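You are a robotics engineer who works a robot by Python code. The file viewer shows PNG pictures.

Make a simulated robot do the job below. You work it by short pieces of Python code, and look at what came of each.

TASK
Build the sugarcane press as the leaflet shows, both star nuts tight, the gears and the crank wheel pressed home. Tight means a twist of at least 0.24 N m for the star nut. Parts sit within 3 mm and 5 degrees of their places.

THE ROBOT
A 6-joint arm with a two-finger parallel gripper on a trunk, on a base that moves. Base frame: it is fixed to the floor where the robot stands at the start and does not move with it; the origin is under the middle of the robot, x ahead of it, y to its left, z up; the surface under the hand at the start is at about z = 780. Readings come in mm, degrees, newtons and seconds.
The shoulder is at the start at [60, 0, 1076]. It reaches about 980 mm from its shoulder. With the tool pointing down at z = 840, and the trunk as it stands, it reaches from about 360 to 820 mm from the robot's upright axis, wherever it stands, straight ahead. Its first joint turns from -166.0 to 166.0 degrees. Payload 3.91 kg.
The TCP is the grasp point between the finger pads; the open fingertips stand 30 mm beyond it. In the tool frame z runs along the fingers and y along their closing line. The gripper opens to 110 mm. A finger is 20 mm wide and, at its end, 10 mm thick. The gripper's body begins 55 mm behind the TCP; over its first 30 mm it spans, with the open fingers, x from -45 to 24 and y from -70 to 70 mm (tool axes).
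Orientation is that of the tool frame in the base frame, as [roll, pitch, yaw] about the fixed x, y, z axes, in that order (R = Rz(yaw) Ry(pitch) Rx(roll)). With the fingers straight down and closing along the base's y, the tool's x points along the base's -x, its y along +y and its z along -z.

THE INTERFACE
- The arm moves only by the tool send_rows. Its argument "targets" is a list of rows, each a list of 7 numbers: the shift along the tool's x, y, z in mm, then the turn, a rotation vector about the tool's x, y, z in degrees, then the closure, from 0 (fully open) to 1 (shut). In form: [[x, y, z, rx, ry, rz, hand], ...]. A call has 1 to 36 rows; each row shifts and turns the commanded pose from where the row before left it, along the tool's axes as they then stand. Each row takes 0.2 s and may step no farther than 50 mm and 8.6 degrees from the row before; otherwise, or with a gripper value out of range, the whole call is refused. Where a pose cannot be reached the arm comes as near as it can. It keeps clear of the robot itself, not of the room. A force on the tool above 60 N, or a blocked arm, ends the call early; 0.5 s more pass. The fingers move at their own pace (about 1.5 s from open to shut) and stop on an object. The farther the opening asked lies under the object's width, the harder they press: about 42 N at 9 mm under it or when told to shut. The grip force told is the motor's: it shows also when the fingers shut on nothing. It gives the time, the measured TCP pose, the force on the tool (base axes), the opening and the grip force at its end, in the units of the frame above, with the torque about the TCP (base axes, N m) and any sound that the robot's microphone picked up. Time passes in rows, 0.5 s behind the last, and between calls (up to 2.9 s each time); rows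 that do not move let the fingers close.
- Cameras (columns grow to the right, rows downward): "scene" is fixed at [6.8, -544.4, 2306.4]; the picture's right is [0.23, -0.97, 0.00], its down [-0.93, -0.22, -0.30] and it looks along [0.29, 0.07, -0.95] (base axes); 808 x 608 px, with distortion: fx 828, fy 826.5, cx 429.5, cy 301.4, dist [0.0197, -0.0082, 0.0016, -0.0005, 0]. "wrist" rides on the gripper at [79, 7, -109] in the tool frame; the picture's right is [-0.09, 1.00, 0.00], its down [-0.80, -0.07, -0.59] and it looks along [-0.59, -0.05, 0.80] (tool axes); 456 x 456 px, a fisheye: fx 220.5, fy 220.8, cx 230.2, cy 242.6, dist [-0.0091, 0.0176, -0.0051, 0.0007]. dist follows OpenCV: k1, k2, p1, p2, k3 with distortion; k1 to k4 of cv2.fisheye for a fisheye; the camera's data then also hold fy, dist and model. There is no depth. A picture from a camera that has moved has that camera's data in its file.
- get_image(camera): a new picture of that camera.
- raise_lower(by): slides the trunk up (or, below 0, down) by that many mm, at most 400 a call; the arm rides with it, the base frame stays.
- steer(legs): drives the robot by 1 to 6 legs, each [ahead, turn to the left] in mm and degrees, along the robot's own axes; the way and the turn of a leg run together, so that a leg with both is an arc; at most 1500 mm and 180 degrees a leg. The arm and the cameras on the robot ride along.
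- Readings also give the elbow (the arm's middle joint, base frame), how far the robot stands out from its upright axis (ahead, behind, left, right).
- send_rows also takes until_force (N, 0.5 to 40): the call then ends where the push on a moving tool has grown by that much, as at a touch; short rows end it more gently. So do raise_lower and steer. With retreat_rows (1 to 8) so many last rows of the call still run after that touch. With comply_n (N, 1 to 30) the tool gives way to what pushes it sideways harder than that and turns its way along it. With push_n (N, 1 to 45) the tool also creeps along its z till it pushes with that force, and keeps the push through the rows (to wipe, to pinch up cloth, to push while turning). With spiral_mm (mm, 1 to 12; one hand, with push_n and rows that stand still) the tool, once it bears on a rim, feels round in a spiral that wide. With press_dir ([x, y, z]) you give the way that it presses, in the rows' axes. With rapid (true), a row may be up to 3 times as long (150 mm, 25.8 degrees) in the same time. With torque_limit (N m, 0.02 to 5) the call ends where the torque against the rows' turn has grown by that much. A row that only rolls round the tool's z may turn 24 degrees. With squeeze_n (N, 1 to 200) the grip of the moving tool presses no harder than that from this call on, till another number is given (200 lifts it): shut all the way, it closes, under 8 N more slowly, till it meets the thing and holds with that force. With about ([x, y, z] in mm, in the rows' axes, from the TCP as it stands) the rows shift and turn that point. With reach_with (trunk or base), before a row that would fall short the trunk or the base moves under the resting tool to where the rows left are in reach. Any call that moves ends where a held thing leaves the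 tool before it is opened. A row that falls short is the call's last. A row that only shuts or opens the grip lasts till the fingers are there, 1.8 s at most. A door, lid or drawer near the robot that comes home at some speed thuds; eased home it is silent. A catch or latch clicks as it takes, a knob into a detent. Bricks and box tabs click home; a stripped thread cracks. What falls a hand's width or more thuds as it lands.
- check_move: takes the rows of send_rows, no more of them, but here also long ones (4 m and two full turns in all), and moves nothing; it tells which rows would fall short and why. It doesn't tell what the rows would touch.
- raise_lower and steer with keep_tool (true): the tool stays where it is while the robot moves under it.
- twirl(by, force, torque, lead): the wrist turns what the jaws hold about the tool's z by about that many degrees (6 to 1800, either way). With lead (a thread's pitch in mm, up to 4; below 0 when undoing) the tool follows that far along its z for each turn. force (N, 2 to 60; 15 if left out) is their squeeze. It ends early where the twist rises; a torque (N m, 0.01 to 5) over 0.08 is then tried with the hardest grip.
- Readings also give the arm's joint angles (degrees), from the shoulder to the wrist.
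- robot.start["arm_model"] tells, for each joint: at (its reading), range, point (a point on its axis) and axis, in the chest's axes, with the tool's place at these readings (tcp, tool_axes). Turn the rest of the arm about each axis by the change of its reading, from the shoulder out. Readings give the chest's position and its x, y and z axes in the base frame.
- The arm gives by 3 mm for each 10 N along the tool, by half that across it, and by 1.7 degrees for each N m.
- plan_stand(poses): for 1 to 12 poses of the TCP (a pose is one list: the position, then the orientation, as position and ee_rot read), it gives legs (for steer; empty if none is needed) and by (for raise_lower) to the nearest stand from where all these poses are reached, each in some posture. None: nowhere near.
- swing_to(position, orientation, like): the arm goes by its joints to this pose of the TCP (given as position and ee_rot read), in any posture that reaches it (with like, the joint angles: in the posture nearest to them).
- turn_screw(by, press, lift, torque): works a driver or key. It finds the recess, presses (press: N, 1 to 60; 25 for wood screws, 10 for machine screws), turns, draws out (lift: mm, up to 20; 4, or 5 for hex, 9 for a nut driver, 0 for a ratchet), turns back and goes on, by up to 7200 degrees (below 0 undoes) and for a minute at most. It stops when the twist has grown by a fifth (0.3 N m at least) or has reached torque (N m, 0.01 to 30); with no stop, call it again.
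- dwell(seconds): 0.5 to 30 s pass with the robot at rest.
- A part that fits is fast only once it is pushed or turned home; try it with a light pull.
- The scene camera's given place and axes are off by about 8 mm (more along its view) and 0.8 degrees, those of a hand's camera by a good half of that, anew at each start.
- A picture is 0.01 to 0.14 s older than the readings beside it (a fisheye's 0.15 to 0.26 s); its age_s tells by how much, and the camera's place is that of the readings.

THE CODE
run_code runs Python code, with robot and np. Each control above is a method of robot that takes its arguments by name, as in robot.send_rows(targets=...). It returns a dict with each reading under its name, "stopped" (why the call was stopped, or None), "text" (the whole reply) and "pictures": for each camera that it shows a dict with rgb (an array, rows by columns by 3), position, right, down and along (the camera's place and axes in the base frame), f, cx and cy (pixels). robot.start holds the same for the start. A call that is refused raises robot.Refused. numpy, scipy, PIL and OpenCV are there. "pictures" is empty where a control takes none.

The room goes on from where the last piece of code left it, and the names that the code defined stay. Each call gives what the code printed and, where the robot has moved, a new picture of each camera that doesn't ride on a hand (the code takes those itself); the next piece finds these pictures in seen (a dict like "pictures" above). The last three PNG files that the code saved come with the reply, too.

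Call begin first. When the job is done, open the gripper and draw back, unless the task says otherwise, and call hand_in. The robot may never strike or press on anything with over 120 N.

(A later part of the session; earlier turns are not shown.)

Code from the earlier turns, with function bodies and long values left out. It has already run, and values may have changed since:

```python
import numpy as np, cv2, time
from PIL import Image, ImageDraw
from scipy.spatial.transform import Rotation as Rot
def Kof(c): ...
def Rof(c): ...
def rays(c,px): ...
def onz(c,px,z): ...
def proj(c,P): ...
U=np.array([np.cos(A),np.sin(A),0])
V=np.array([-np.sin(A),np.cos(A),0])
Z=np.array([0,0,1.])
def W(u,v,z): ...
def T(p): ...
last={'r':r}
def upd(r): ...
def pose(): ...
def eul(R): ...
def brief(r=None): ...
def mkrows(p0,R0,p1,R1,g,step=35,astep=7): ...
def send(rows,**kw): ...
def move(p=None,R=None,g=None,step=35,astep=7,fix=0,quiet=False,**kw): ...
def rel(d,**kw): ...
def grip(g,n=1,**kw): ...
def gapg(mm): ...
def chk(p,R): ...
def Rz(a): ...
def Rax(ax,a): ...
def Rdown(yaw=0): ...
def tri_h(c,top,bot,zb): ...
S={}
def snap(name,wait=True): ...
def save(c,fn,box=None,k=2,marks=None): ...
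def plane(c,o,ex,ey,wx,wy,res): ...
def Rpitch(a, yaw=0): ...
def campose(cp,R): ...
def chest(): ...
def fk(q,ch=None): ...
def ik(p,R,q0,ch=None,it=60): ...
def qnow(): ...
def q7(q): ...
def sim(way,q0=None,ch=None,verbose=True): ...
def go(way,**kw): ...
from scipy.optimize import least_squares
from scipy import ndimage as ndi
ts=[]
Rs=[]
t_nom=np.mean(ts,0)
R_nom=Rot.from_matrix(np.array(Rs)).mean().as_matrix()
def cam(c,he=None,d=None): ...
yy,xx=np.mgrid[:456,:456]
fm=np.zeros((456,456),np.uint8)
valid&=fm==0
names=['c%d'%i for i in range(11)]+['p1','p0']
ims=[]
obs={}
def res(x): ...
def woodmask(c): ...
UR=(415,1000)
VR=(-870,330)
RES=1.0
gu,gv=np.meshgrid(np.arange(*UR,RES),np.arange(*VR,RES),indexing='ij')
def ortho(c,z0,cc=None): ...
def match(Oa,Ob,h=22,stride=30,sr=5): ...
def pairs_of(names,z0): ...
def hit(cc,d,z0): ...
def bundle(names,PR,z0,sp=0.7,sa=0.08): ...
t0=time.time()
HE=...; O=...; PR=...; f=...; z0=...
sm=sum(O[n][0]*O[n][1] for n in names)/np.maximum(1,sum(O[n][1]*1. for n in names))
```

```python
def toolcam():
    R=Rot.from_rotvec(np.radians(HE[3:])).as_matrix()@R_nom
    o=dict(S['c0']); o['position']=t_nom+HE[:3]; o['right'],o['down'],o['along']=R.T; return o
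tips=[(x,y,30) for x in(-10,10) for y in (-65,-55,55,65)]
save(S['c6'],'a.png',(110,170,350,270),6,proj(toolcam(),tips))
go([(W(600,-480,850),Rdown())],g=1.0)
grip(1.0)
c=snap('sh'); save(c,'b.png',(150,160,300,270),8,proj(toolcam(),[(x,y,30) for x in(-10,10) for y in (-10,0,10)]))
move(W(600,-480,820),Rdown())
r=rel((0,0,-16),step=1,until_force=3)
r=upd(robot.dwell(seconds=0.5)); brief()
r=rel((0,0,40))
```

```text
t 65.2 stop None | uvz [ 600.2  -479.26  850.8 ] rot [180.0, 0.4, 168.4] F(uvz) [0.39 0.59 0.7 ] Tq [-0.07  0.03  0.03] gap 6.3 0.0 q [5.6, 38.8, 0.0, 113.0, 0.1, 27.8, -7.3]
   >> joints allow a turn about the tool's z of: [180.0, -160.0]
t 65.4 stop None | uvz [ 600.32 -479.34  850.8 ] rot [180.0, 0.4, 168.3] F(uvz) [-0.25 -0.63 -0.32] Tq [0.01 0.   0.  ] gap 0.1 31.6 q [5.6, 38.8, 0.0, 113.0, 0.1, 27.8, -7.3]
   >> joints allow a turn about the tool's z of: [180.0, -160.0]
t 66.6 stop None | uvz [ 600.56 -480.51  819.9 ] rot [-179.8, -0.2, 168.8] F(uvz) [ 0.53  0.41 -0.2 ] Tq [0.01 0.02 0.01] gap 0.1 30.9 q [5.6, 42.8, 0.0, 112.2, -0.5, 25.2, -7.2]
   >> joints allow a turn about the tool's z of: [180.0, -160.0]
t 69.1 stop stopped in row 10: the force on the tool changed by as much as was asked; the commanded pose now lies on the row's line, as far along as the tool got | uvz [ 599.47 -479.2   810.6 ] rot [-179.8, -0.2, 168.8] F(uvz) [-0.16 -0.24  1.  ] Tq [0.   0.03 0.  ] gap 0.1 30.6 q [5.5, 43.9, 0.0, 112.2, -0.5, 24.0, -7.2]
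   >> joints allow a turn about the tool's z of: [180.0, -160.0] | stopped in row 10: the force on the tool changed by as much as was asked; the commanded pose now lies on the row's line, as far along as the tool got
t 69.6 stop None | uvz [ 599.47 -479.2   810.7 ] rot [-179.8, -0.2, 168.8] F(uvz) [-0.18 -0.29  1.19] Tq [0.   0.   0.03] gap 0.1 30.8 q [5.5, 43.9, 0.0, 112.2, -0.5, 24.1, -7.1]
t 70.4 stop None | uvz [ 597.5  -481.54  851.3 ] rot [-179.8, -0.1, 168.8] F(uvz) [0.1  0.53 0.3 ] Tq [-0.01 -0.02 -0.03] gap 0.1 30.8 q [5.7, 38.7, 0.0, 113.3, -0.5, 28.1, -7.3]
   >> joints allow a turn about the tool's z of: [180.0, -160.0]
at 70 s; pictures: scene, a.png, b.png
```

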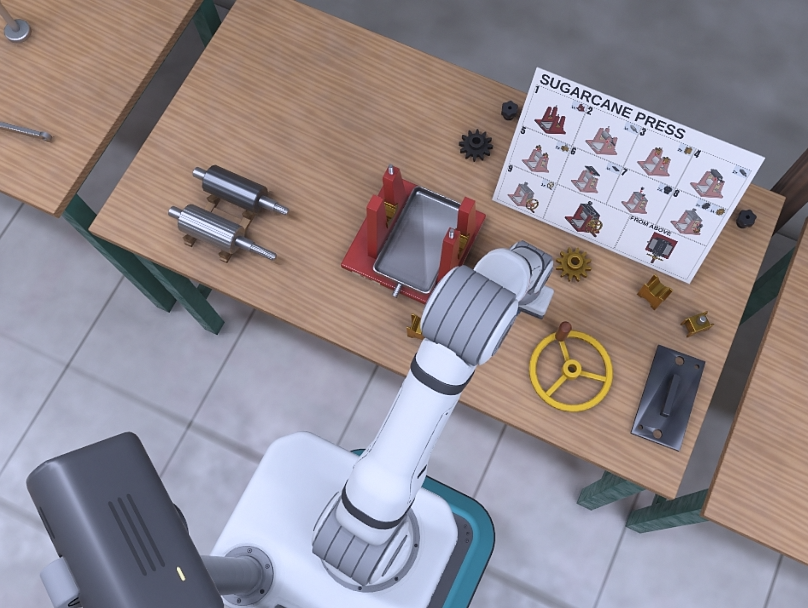

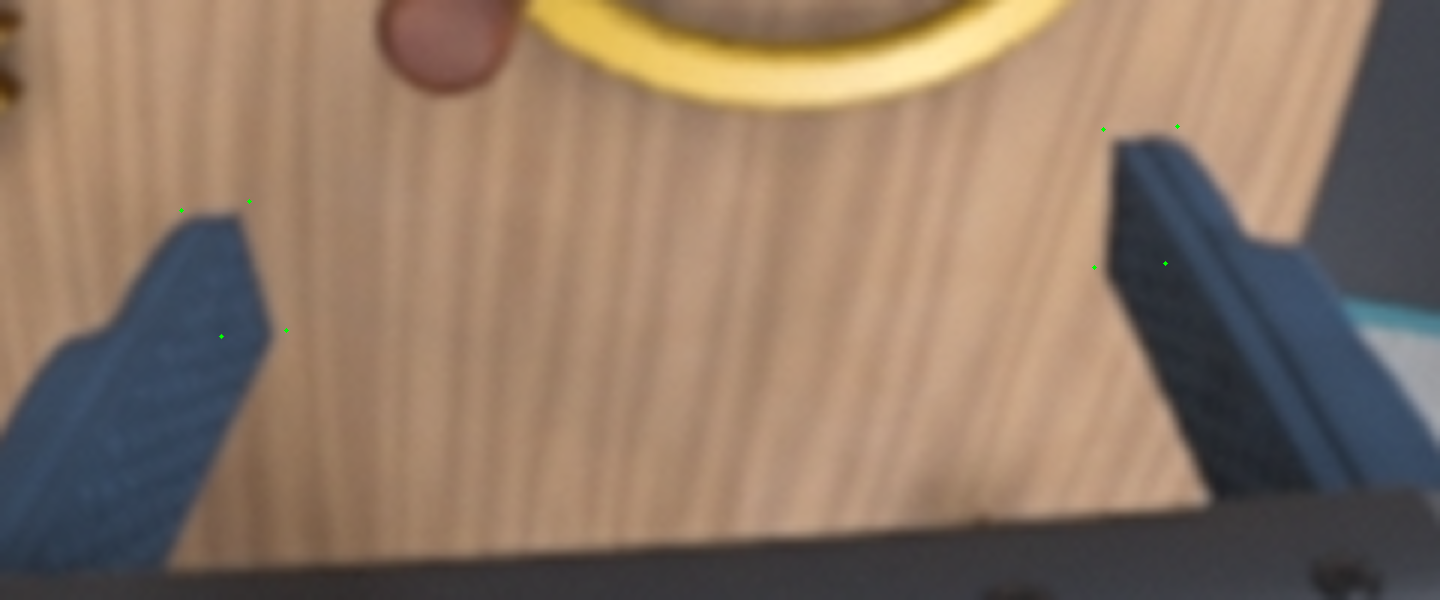

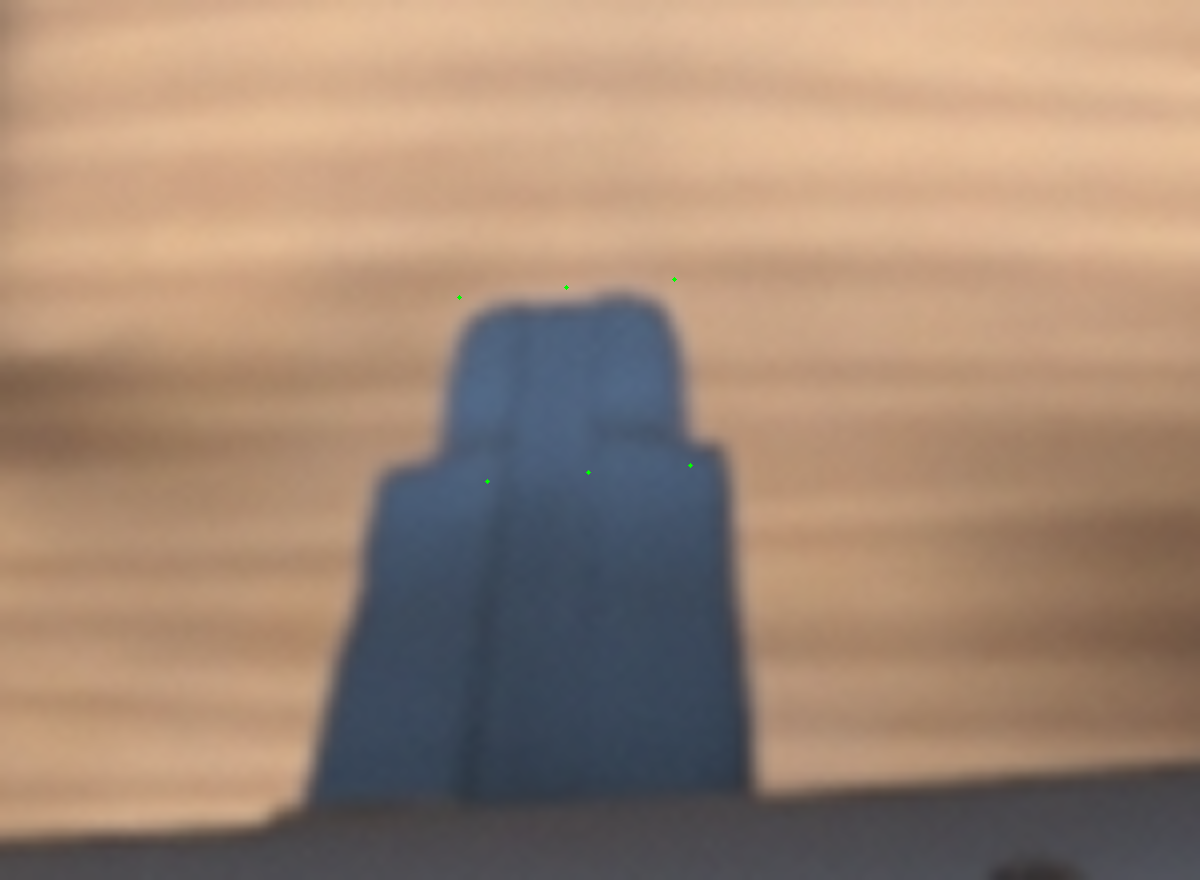

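```python
def fuse(c):
    if 'fused' in c: return
    if 'pos0' not in c: c['pos0']=np.array(c['position']); c['R0']=Rof(c)
    c['pos0']=(c['pos0']+c['tp']+c['tR']@t_nom)/2
    c['R0']=Rot.from_matrix(np.array([c['R0'],c['tR']@R_nom])).mean().as_matrix(); c['fused']=True
for c in S.values(): fuse(c); c.pop('d',None)
def bundle(names,PR,z0,sp=0.5,sa=0.06,fixhe=False):
    def res(x):
        C={n:cam(S[n],x[:6],x[6+6*i:12+6*i]) for i,n in enumerate(names)}; o=[]
        for a,b,da,db,L in PR:
            e=T(hit(C[a],da,z0)-hit(C[b],db,z0))[:,:2]; o.append(np.einsum('nij,ni->nj',L,e).ravel()*1.5)
        o=np.concatenate(o); o=np.sign(o)*np.sqrt(np.log1p(o*o))
        return np.r_[o,x[:3]/8,x[3:6]/.8,(x[6:].reshape(-1,6)/[sp,sp,sp,sa,sa,sa]).ravel()]
    x0=np.r_[HE,np.concatenate([S[n].get('d',np.zeros(6)) for n in names])]
    return least_squares(res,x0,max_nfev=15)
z0=780.0
f=bundle(names,PR,z0); HE=f.x[:6].copy(); print(HE)
for i,n in enumerate(names): S[n]['d']=f.x[6+6*i:12+6*i].copy()
print(f.x[6:].reshape(-1,6).std(0))
# filtered commanded pose
CM={}
def rawpose():
    r=last['r']; return np.array(r['position'],float), Rot.from_euler('xyz',r['ee_rot'],degrees=True).as_matrix()
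def resetcm():
    CM['p'],CM['R']=rawpose(); CM['P']=np.eye(3)*0.5; CM['a']=0.01
resetcm()
def pose(): return CM['p'].copy(),CM['R'].copy()
def send(rows,**kw):
    for i in range(0,len(rows),36):
        rr=rows[i:i+36]; r=upd(robot.send_rows(targets=rr,**kw))
        p,R=pose(); p0=p.copy(); L=0;An=0
        ab=np.array(kw.get('about',[0,0,0]),float)
        for x in rr:
            dR=Rot.from_rotvec(np.radians(x[3:6])).as_matrix()
            p=p+R@(np.array(x[:3])+ab-dR@ab); R=R@dR; L+=np.linalg.norm(x[:3]); An+=np.linalg.norm(x[3:6])
        pm,Rm=rawpose(); Fm=np.array(r.get('mean force',r['ft_force']))-FB['f']
        if any(k in kw for k in('comply_n','push_n','reach_with')) or (r['stopped'] and An>0.5):
            resetcm()
        else:
            P=CM['P']+np.eye(3)*((0.003*L)**2+(0.01*An)**2+0.003); a=CM['a']+(0.0005*L)**2+(0.003*An)**2+1e-5
            if r['stopped']:
                d=(p-p0)/max(np.linalg.norm(p-p0),1e-6); P=P+1e4*np.outer(d,d)
            Fl=Rm.T@Fm; pm=pm-(Rm@(Fl*[.15,.15,.3]) if np.linalg.norm(Fm)>3 else 0)
            if L+An>0 or r['stopped']:
                mv=0.5+(0.1*np.linalg.norm(Fm))**2
                K=P@np.linalg.inv(P+np.eye(3)*mv); inn=pm-p
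                if np.linalg.norm(inn)>4 and not r['stopped']: print('   !! off the command by',T(inn))
                p=p+K@inn; P=(np.eye(3)-K)@P
                k=a/(a+0.01+(0.05*np.linalg.norm(Fm))**2); R=R@Rot.from_rotvec(k*Rot.from_matrix(R.T@Rm).as_rotvec()).as_matrix(); a*=1-k
            CM.update(p=p,R=R,P=P,a=a)
        if r['stopped']: break
    return r
FB={'f':np.zeros(3)}
def snap(name,wait=True):
    if wait: upd(robot.dwell(seconds=0.5))
    c=dict(robot.get_image(camera='wrist')['pictures']['wrist'])
    c['tp'],c['tR']=rawpose(); c['cp'],c['cR']=pose(); c['gap']=last['r']['finger_gap']; c['q']=last['r']['joint angles']; fuse(c); S[name]=c; return cam(c)
def brief(r=None):
    r=r or last['r']
    print('t',r['clock'],'| uvz',T(r['position']).round(1),'cmd',T(CM['p']).round(1),'rot',r['ee_rot'],'F',T(r.get('mean force',r['ft_force'])).round(1),'Tq',T(r['wrist_torque']),'gap',r['finger_gap'],r['gripper_force'],'q',qnow().round(0))
    ex=[l for l in r['text'].split('\n') if l.split(':')[0] not in ('clock','position','ee_rot','ft_force','mean force','wrist_torque','finger_gap','gripper_force','joint angles','elbow','trunk travel left (down, up)','robot x, y, heading','stands out','chest position','chest axes',"joints allow a turn about the tool's z of")]
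    if ex: print('   >>',' | '.join(ex))
go([(W(600,-500,1090),Rdown())],g=0.0)
views=[((720,-330,1090),Rdown(0)),((720,-200,1090),Rdown(0)),((655,-250,1090),Rdown(-90)),((655,-130,1090),Rdown(-60)),((600,-260,1090),Rdown(-150)),((655,-260,1090),Rdown(-45)),((655,-260,1090),Rdown(45)),((655,-260,1090),Rdown(90))]
for i,(p,R) in enumerate(views):
    go([(W(*p),R)]); snap('f%d'%i)
ims=[S['f%d'%i]['rgb'][:280] for i in range(8)]; ims.append(ims[0]*0)
Image.fromarray(np.vstack([np.hstack(ims[i:i+3]) for i in range(0,9,3)])).save('a.png')
```

```text
[ -2.51   6.42 -10.7   -0.1    0.1   -0.16]
[0.44 0.27 0.37 0.03 0.03 0.08]
t 72.3 | uvz [ 602.7 -500.2 1090.2] cmd [ 601.8 -500.1 1090.1] rot [179.8, 0.0, 168.5] F [-0.6 -0.4 -0.6] Tq [ 0.02  0.02 -0.03] gap 109.9 0.0 q [  8.  17. 102.   0.  60. -10.]
t 74.2 | uvz [ 721.3 -327.7 1090.5] cmd [ 720.8 -328.6 1090.3] rot [-179.9, -0.2, 168.3] F [ 0.8 -0.8 -0.2] Tq [-0.03 -0.02  0.02] gap 109.9 0.0 q [-10.  34.  76.  -0.  70.   8.]
t 76.1 | uvz [ 722.  -199.7 1088.5] cmd [ 720.9 -199.8 1089.3] rot [-179.9, -0.1, 168.3] F [ 0.3  0.2 -0.5] Tq [ 0.01 -0.02  0.  ] gap 109.9 0.1 q [-22.  39.  68.  -0.  73.  20.]
t 79.5 | uvz [ 655.1 -251.6 1089.3] cmd [ 655.1 -251.1 1089.5] rot [179.8, -0.2, 78.5] F [-0.1  0.2 -0.3] Tq [-0.05 -0.01 -0.02] gap 109.9 0.0 q [-19.  26.  88.   0.  65. 107.]
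t 81.5 | uvz [ 654.6 -131.1 1088.6] cmd [ 654.8 -130.6 1089.3] rot [-179.9, 0.3, 108.7] F [0.9 0.8 0.8] Tq [-0.    0.07  0.02] gap 109.9 0.0 q [-30.  33.  77.  -0.  70.  88.]
t 85.0 | uvz [ 598.2 -258.5 1090.7] cmd [ 598.7 -259.  1090.5] rot [-179.4, 0.1, 18.4] F [-0.2 -0.9 -0.1] Tq [-0.02 -0.01  0.02] gap 109.9 0.1 q [-20.  19. 100.   0.  61. 168.]
   !! off the command by [ 1.28 -3.86  0.9 ]
t 89.1 | uvz [ 656.3 -263.9 1090.9] cmd [ 656.  -262.9 1090.7] rot [-179.8, 0.2, 123.6] F [ 0.1  0.2 -0.1] Tq [ 0.01 -0.02  0.  ] gap 109.9 0.0 q [-18.  26.  89.  -0.  65.  61.]
   !! off the command by [-0.06  2.71 -3.2 ]
t 92.6 | uvz [ 654.9 -257.3 1086.8] cmd [ 655.  -258.1 1087.8] rot [-179.9, 0.2, -146.2] F [-0.1  1.1 -0.3] Tq [ 0.04  0.03 -0.01] gap 109.9 0.0 q [-18.  26.  89.   0.  64. -29.]
t 94.9 | uvz [ 655.  -261.8 1091.4] cmd [ 655.  -260.9 1090.7] rot [-179.8, -0.1, -101.8] F [-0.   0.1  0.4] Tq [ 0.03 -0.01 -0.01] gap 109.9 0.1 q [-18.  26.  89.  -0.  65. -73.]
at 95 s; pictures: scene, a.png
```

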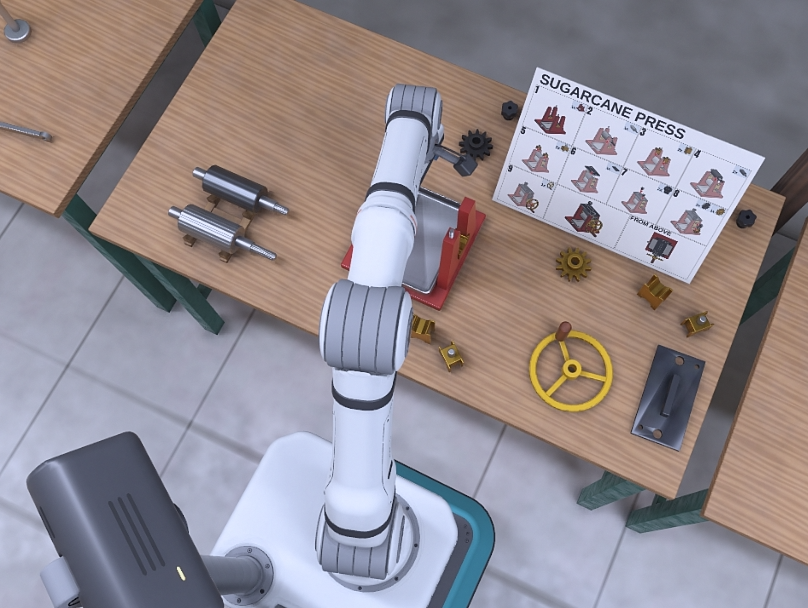

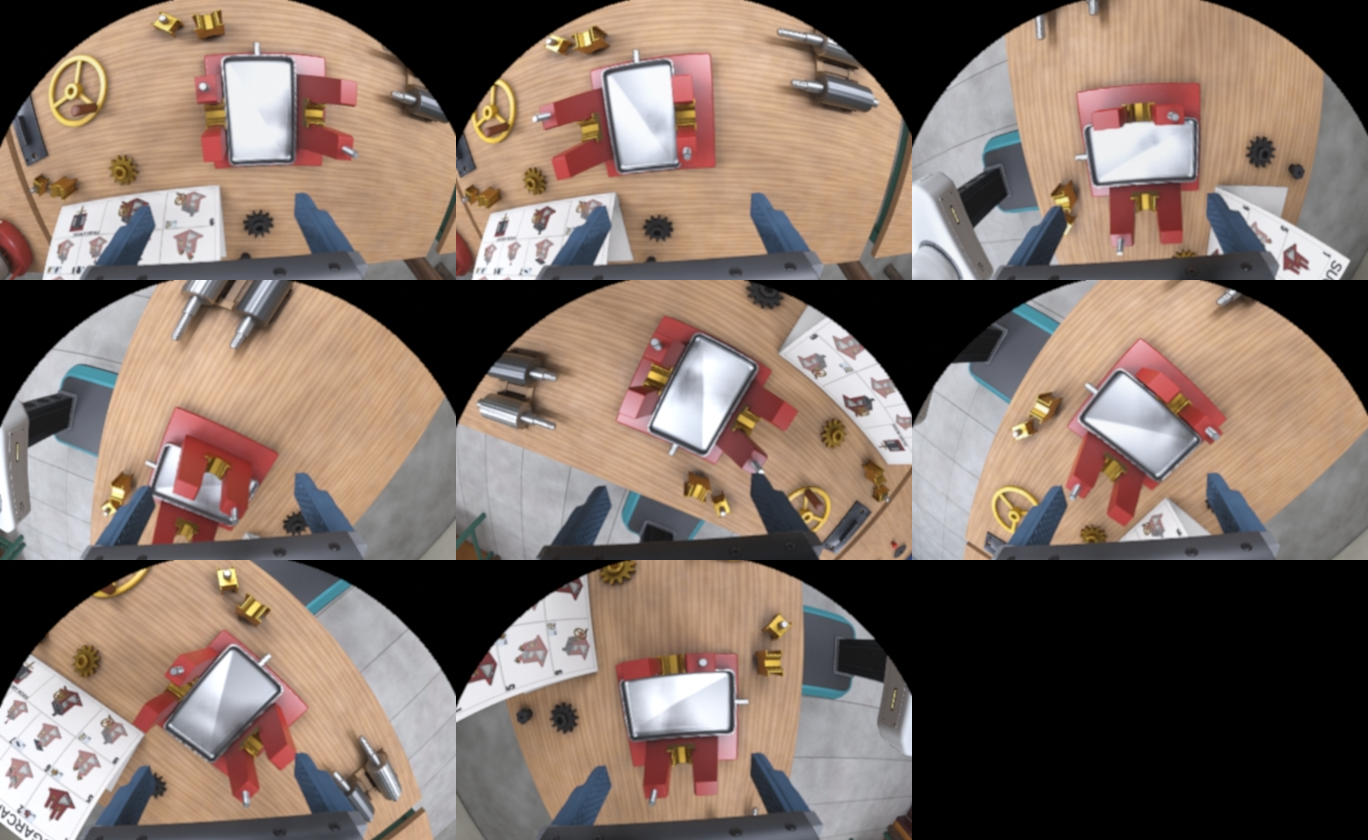

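```python
fn=['f%d'%i for i in range(8)]
for n in fn:
    c=S[n]; print(n,T(c['tp']),T(c['cp']),T(c['position']-c['tR']@t_nom))
def register(new,ref,iters=2,sp=0.6,sa=0.07):
    Oref={n:ortho(S[n],z0) for n in ref}
    for it in range(iters):
        O=dict(Oref); O.update({n:ortho(S[n],z0) for n in new}); PR=[]
        for i,a in enumerate(new):
            for b in list(new[i+1:])+list(ref):
                o=match(O[a],O[b])
                if len(o)<3: continue
                Pa=np.array([W(x[0],x[1],z0) for x in o]); Pb=np.array([W(x[0]+x[2],x[1]+x[3],z0) for x in o])
                ca,cb=cam(S[a]),cam(S[b])
                PR.append((a,b,(Pa-ca['position'])@Rof(ca),(Pb-cb['position'])@Rof(cb),np.array([x[4] for x in o])))
        Cr={n:cam(S[n]) for n in ref}
        def res(x):
            C=dict(Cr); C.update({n:cam(S[n],HE,x[6*i:6+6*i]) for i,n in enumerate(new)}); o=[np.zeros(1)]
            for a,b,da,db,L in PR:
                e=T(hit(C[a],da,z0)-hit(C[b],db,z0))[:,:2]; o.append(np.einsum('nij,ni->nj',L,e).ravel()*1.5)
            o=np.concatenate(o); o=np.sign(o)*np.sqrt(np.log1p(o*o))
            return np.r_[o,(x.reshape(-1,6)/[sp,sp,sp,sa,sa,sa]).ravel()]
        f=least_squares(res,np.concatenate([S[n].get('d',np.zeros(6)) for n in new]),max_nfev=12)
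        for i,n in enumerate(new): S[n]['d']=f.x[6*i:6+6*i].copy()
    for n in new: print(n,sum(len(p[2]) for p in PR if n in p[:2]),T(S[n]['d'][:3]),T(S[n]['d'][3:]))
register(fn,['c0','c10','p0','c3','p1'])
save(S['f0'],'a.png',(170,30,380,190),7)
save(S['f2'],'b.png',(150,70,310,270),6)
save(S['f7'],'c.png',(150,70,310,270),6)
```

```text
f0 [ 721.15 -327.91 1090.6 ] [ 720.77 -328.63 1090.29] [ 723.21 -329.15 1090.74]
f1 [ 722.14 -199.84 1088.4 ] [ 720.95 -199.84 1089.29] [ 723.33 -200.52 1089.55]
f2 [ 655.28 -251.41 1089.  ] [ 655.08 -251.13 1089.52] [ 655.5  -253.22 1089.53]
f3 [ 655.66 -130.4  1089.  ] [ 654.78 -130.59 1089.27] [ 654.42 -130.91 1088.67]
f4 [ 600.11 -257.63 1090.9 ] [ 598.68 -258.96 1090.5 ] [ 598.73 -259.63 1090.37]
f5 [ 656.1  -263.48 1090.7 ] [ 655.96 -262.89 1090.67] [ 657.1  -262.92 1088.61]
f6 [ 654.85 -257.31 1086.7 ] [ 654.96 -258.11 1087.77] [ 654.91 -257.72 1087.87]
f7 [ 654.94 -261.78 1091.3 ] [ 655.02 -260.93 1090.74] [ 653.72 -260.64 1090.42]
f0 494 [0.27 0.65 0.83] [ 0.01 -0.    0.04]
f1 482 [-0.17  0.35  0.41] [ 0.04 -0.03  0.04]
f2 472 [ 0.18 -0.17  0.51] [-0.    0.   -0.03]
f3 429 [-0.26  0.33  0.48] [ 0.04 -0.05  0.1 ]
f4 500 [ 0.09 -0.77 -0.19] [ 0.02  0.01 -0.06]
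f5 485 [ 0.1   0.54 -0.01] [0.01 0.04 0.09]
f6 542 [-0.47 -0.   -0.08] [0.01 0.   0.03]
f7 447 [ 0.24  0.55 -0.56] [ 0.07 -0.01  0.1 ]
at 95 s; pictures: a.png, b.png, c.png
```

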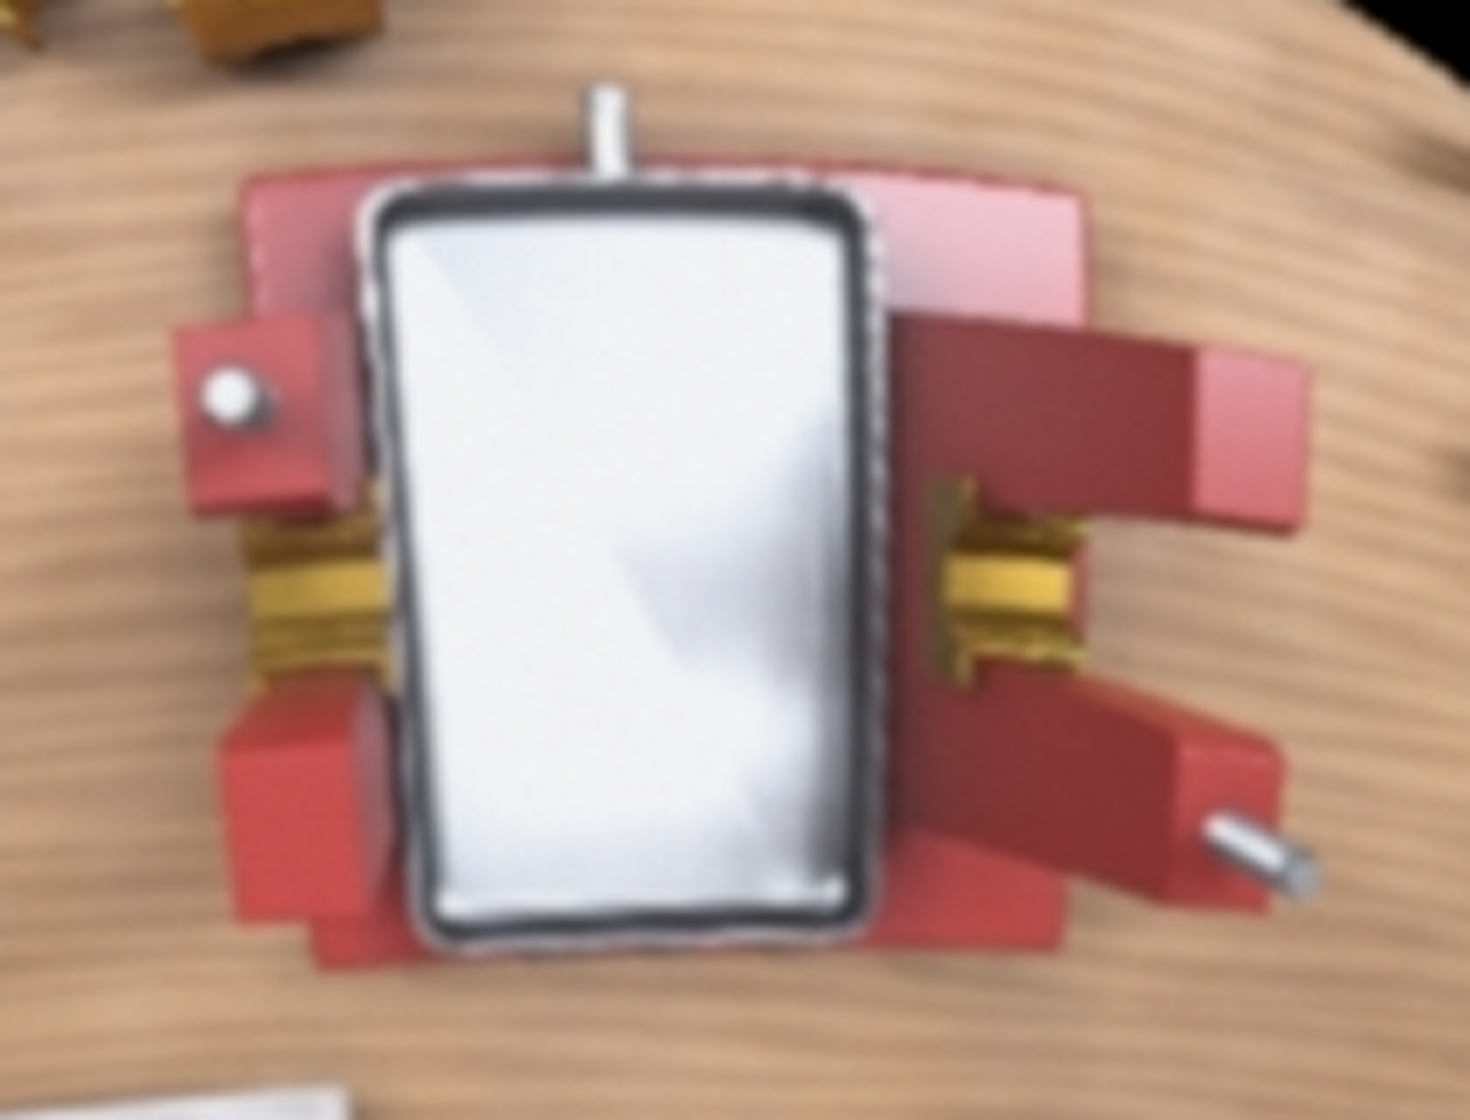

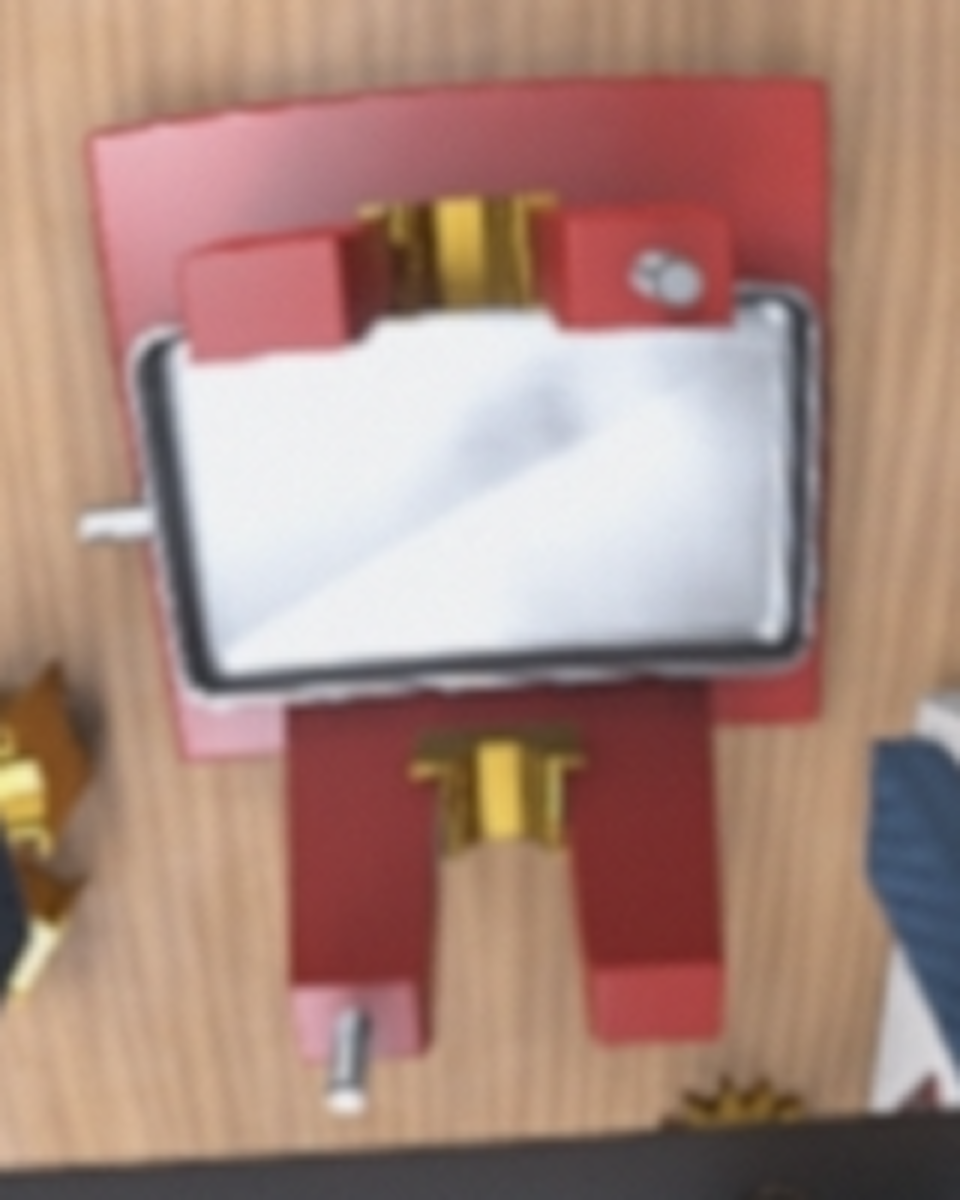

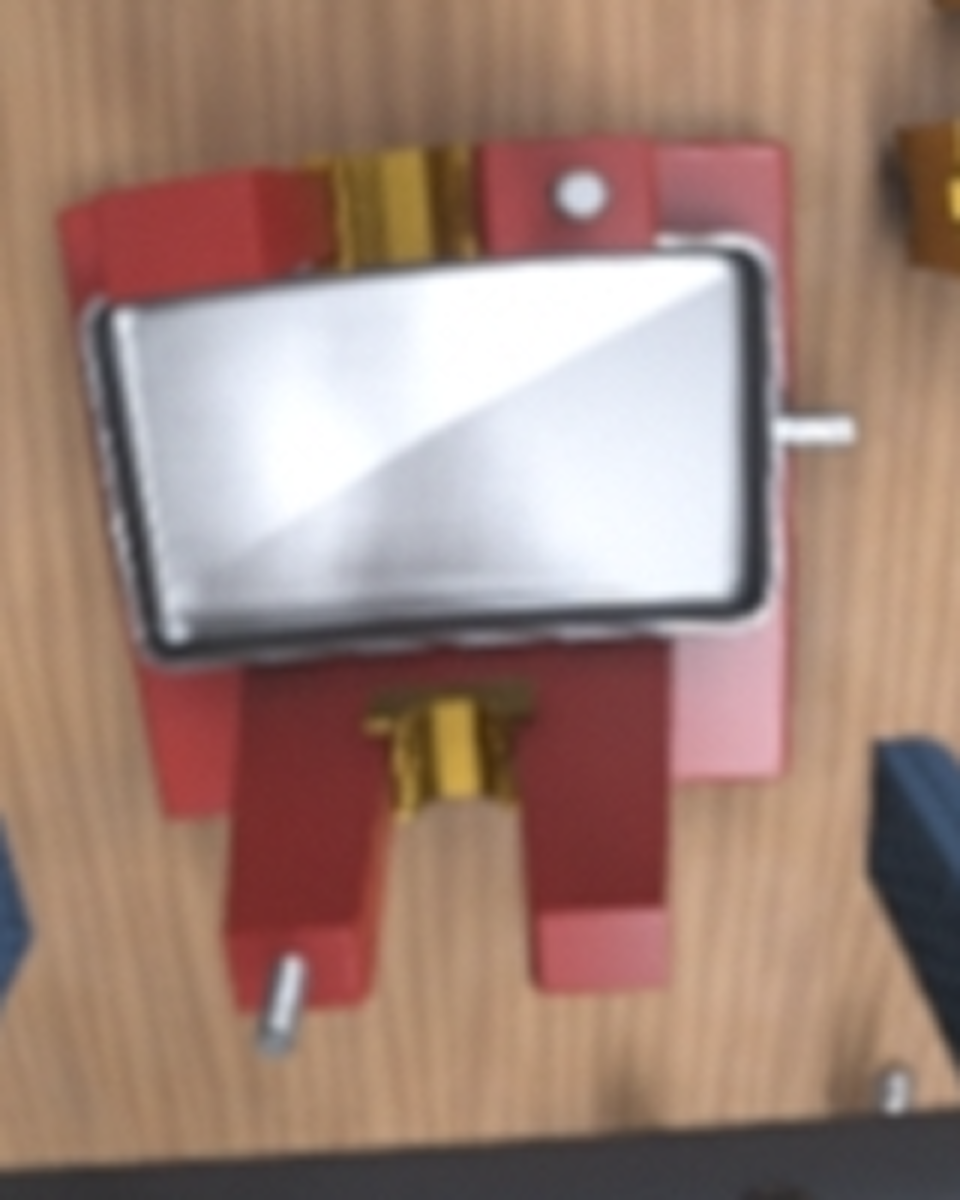

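```python
def zp(box,k,X,Y): return (box[0]+X/k-.5,box[1]+Y/k-.5)
def tri(obs,show=None):
    Aa=np.zeros((3,3));b=np.zeros(3);L=[]
    for n,px in obs:
        c=cam(S[n]); d=rays(c,px)[0]; M=np.eye(3)-np.outer(d,d); Aa+=M;b+=M@c['position'];L.append((M,c['position']))
    P=np.linalg.solve(Aa,b)
    if show: print(show,T(P).round(1),'res',np.round([np.linalg.norm(M@(P-p)) for M,p in L],1))
    return P
b0=((170,30),7);b2=((150,70),6)
F={'studR':[(230,397),(347,1100),(582,194)],'studL':[(1298,873),(679,283),(277,1040)],
'RF of':[(173,330),(303,1060),(655,135)],'RF if':[(320,316),(293,988),None],'RF os':[(190,500),(420,1055),(485,143)],'RF is':[(330,488),(415,983),None],
'RB os':[(220,745),(600,1043),(252,170)],'RB is':[(350,738),(596,968),None],'RB ob':[(240,921),(720,1040),(100,195)],'RB ib':[(362,916),(722,962),None],
'LF if':[(1198,347),(193,363),(668,906)],'LF of':[(1312,366),(183,256),(668,988)],'LF is':[(1193,512),(343,345),(540,912)],'LF os':[(1303,522),(333,235),(545,992)],
'LB is':[(1178,740),(572,332),(358,925)],'LB os':[(1283,752),(568,210),(363,1003)],'LB ib':[(1166,905),(730,326),(225,935)],'LB ob':[(1266,911),(730,207),(240,1012)],
'saddleL in':[(945,587),None,(452,697)],'saddleL out':[(1070,589),(458,197),(458,797)],'saddleR out':[(250,592),(505,838),(403,150)],
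'base FL':[(1088,190),(88,135),(787,778)],'base BL':[(1062,948),(828,78),(165,820)],'base FR':[(243,180),(183,760),(790,143)],'base BR':[(318,970),(820,720),(58,213)]}
FP={}
for k,v in F.items():
    FP[k]=tri([(n,zp(*b,*p)) for n,b,p in zip(('f0','f2','f7'),(b0,b2,b2),v) if p],k)
```

```text
studR [ 627.6 -336.9 1005.6] res [0.3 0.5 0.7]
studL [ 695.7 -190.  1004.1] res [0.3 0.9 0.9]
RF of [ 613.6 -346.7  978.1] res [0.4 1.  1.3]
RF if [ 615.7 -326.   980.7] res [0.5 0.5]
RF os [ 640.2 -347.   978.9] res [0.2 0.4 0.2]
RF is [ 641.3 -327.2  980.5] res [0.5 0.5]
RB os [ 678.6 -347.4  978.4] res [1.  1.2 0.2]
RB is [ 679.2 -328.2  978.1] res [0.4 0.4]
RB ob [ 705.1 -347.7  979.8] res [0.1 0.8 0.9]
RB ib [ 706.5 -329.2  977.9] res [0.3 0.3]
LF if [ 616.9 -198.   978.6] res [0.6 0.5 0.9]
LF of [ 617.6 -178.8  980. ] res [0.7 1.1 1. ]
LF is [ 643.1 -198.5  978.3] res [0.8 0.2 0.9]
LF os [ 643.1 -179.   978.7] res [0.6 0.7 0.7]
LB is [ 680.7 -199.5  978.9] res [0.2 1.  1.2]
LB os [ 682.  -178.4  976.3] res [0.3 0.6 0.4]
LB ib [ 708.2 -199.6  978.9] res [0.5 0.3 0.7]
LB ob [ 709.3 -178.8  976.6] res [0.2 0.4 0.5]
saddleL in [ 664.9 -194.2  842.1] res [1.1 1.1]
saddleL out [ 663.3 -174.3  870.5] res [0.2 0.1 0.3]
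saddleR out [ 659.6 -352.1  870.9] res [0.5 0.9 0.3]
base FL [ 554.5 -137.6  797.4] res [1.1 1.1 0.8]
base BL [ 773.6 -139.7  793. ] res [0.8 0.5 0.3]
base FR [ 549.7 -351.1  793.1] res [0.7 0.2 0.7]
base BR [ 769.7 -354.1  793.9] res [0.6 0.5 0.6]
at 95 s; pictures: none, as the robot has not moved
```

```python
PYAW=-0.9; PC=W(661.1,-263.1,0); PU=Rz(PYAW)@U; PV=Rz(PYAW)@V
def Wp(a,b,z): return PC+PU*a+PV*b+Z*z
def Tp(p):
    p=np.array(p,float)-PC; return np.stack([p@PU,p@PV,p@Z],-1)
for k,v in FP.items(): print(k,Tp(v).round(1))
go([(W(600,-50,1080),Rdown(0))])
views=[((580,100,900),Rdown(0)),((570,30,900),Rdown(0)),((530,60,900),Rdown(60)),((530,100,900),Rdown(-90)),((480,50,890),Rdown(-45))]
for i,(p,R) in enumerate(views):
    go([(W(*p),R)]); snap('r%d'%i)
rn=['r%d'%i for i in range(5)]
register(rn,['f1','f3','f4','f6'])
save(S['r0'],'a.png',(80,40,370,260),5)
save(S['r1'],'b.png',(130,40,420,260),5)
save(S['r3'],'c.png',(130,20,390,270),5)
```

```text
studR [ -32.3  -74.3 1005.6]
studL [  33.5   73.6 1004.1]
RF of [-46.2 -84.4 978.1]
RF if [-44.5 -63.6 980.7]
RF os [-19.6 -84.2 978.9]
RF is [-18.8 -64.4 980.5]
RB os [ 18.8 -84.  978.4]
RB is [ 19.1 -64.9 978.1]
RB ob [ 45.3 -83.9 979.8]
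RB ib [ 46.5 -65.4 977.9]
LF if [-45.2  64.4 978.6]
LF of [-44.8  83.6 980. ]
LF is [-19.   64.3 978.3]
LF os [-19.3  83.8 978.7]
LB is [ 18.6  63.9 978.9]
LB os [ 19.6  85.  976.3]
LB ib [ 46.1  64.2 978.9]
LB ob [ 46.9  85.1 976.6]
saddleL in [  2.7  69.  842.1]
saddleL out [  0.8  88.8 870.5]
saddleR out [ -0.1 -89.  870.9]
base FL [-108.6  123.8  797.4]
base BL [110.6 125.2 793. ]
base FR [-110.   -89.8  793.1]
base BR [110.  -89.3 793.9]
t 98.5 | uvz [ 600.3  -48.2 1077.8] cmd [ 600.2  -48.7 1078.4] rot [-179.6, -0.1, 168.5] F [-0.7 -0.6 -0.2] Tq [ 0.02 -0.05  0.01] gap 109.9 0.0 q [-39.  34.  78.  -0.  68.  38.]
t 100.4 | uvz [577.6  99.1 899.7] cmd [578.5  99.4 899.8] rot [179.9, 0.0, 168.6] F [0.3 0.1 0.2] Tq [0.02 0.   0.02] gap 109.9 0.0 q [-50.  57.  63.   0.  59.  48.]
t 101.8 | uvz [568.9  30.4 901.1] cmd [569.5  30.2 900.5] rot [179.8, 0.0, 168.6] F [ 0.8 -0.6  0. ] Tq [-0.04  0.05  0.02] gap 109.9 0.0 q [-46.  49.  80.   0.  51.  44.]
t 104.6 | uvz [530.7  61.3 899.6] cmd [530.4  60.7 899.8] rot [-180.0, 0.1, -131.8] F [-0.4  0.4  0.5] Tq [ 0.04  0.02 -0.03] gap 109.9 0.1 q [-51.  49.  81.   0.  50. -11.]
t 109.9 | uvz [531.8  99.5 900.4] cmd [531.5  99.6 900.3] rot [179.8, 0.1, 78.3] F [-0.   0.1 -0.3] Tq [0.   0.03 0.01] gap 109.9 0.1 q [-53.  52.  73.  -0.  54. 142.]
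t 112.2 | uvz [479.7  51.5 889.7] cmd [479.8  50.8 889.8] rot [180.0, 0.0, 123.8] F [-0.2  0.3  0.5] Tq [-0.    0.01  0.03] gap 109.9 0.1 q [-54.  45.  91.  -0.  44.  97.]
r0 172 [ 0.59  0.1  -0.1 ] [ 0.03 -0.04 -0.08]
r1 191 [-0.26  0.13  0.53] [ 0.01 -0.   -0.05]
r2 158 [ 0.12 -0.34  0.42] [-0.01  0.01  0.05]
r3 70 [-0.15  0.33 -0.19] [0.03 0.03 0.05]
r4 52 [-0.43 -0.03  0.11] [-0.01  0.    0.08]
at 113 s; pictures: scene, a.png, b.png, c.png
```

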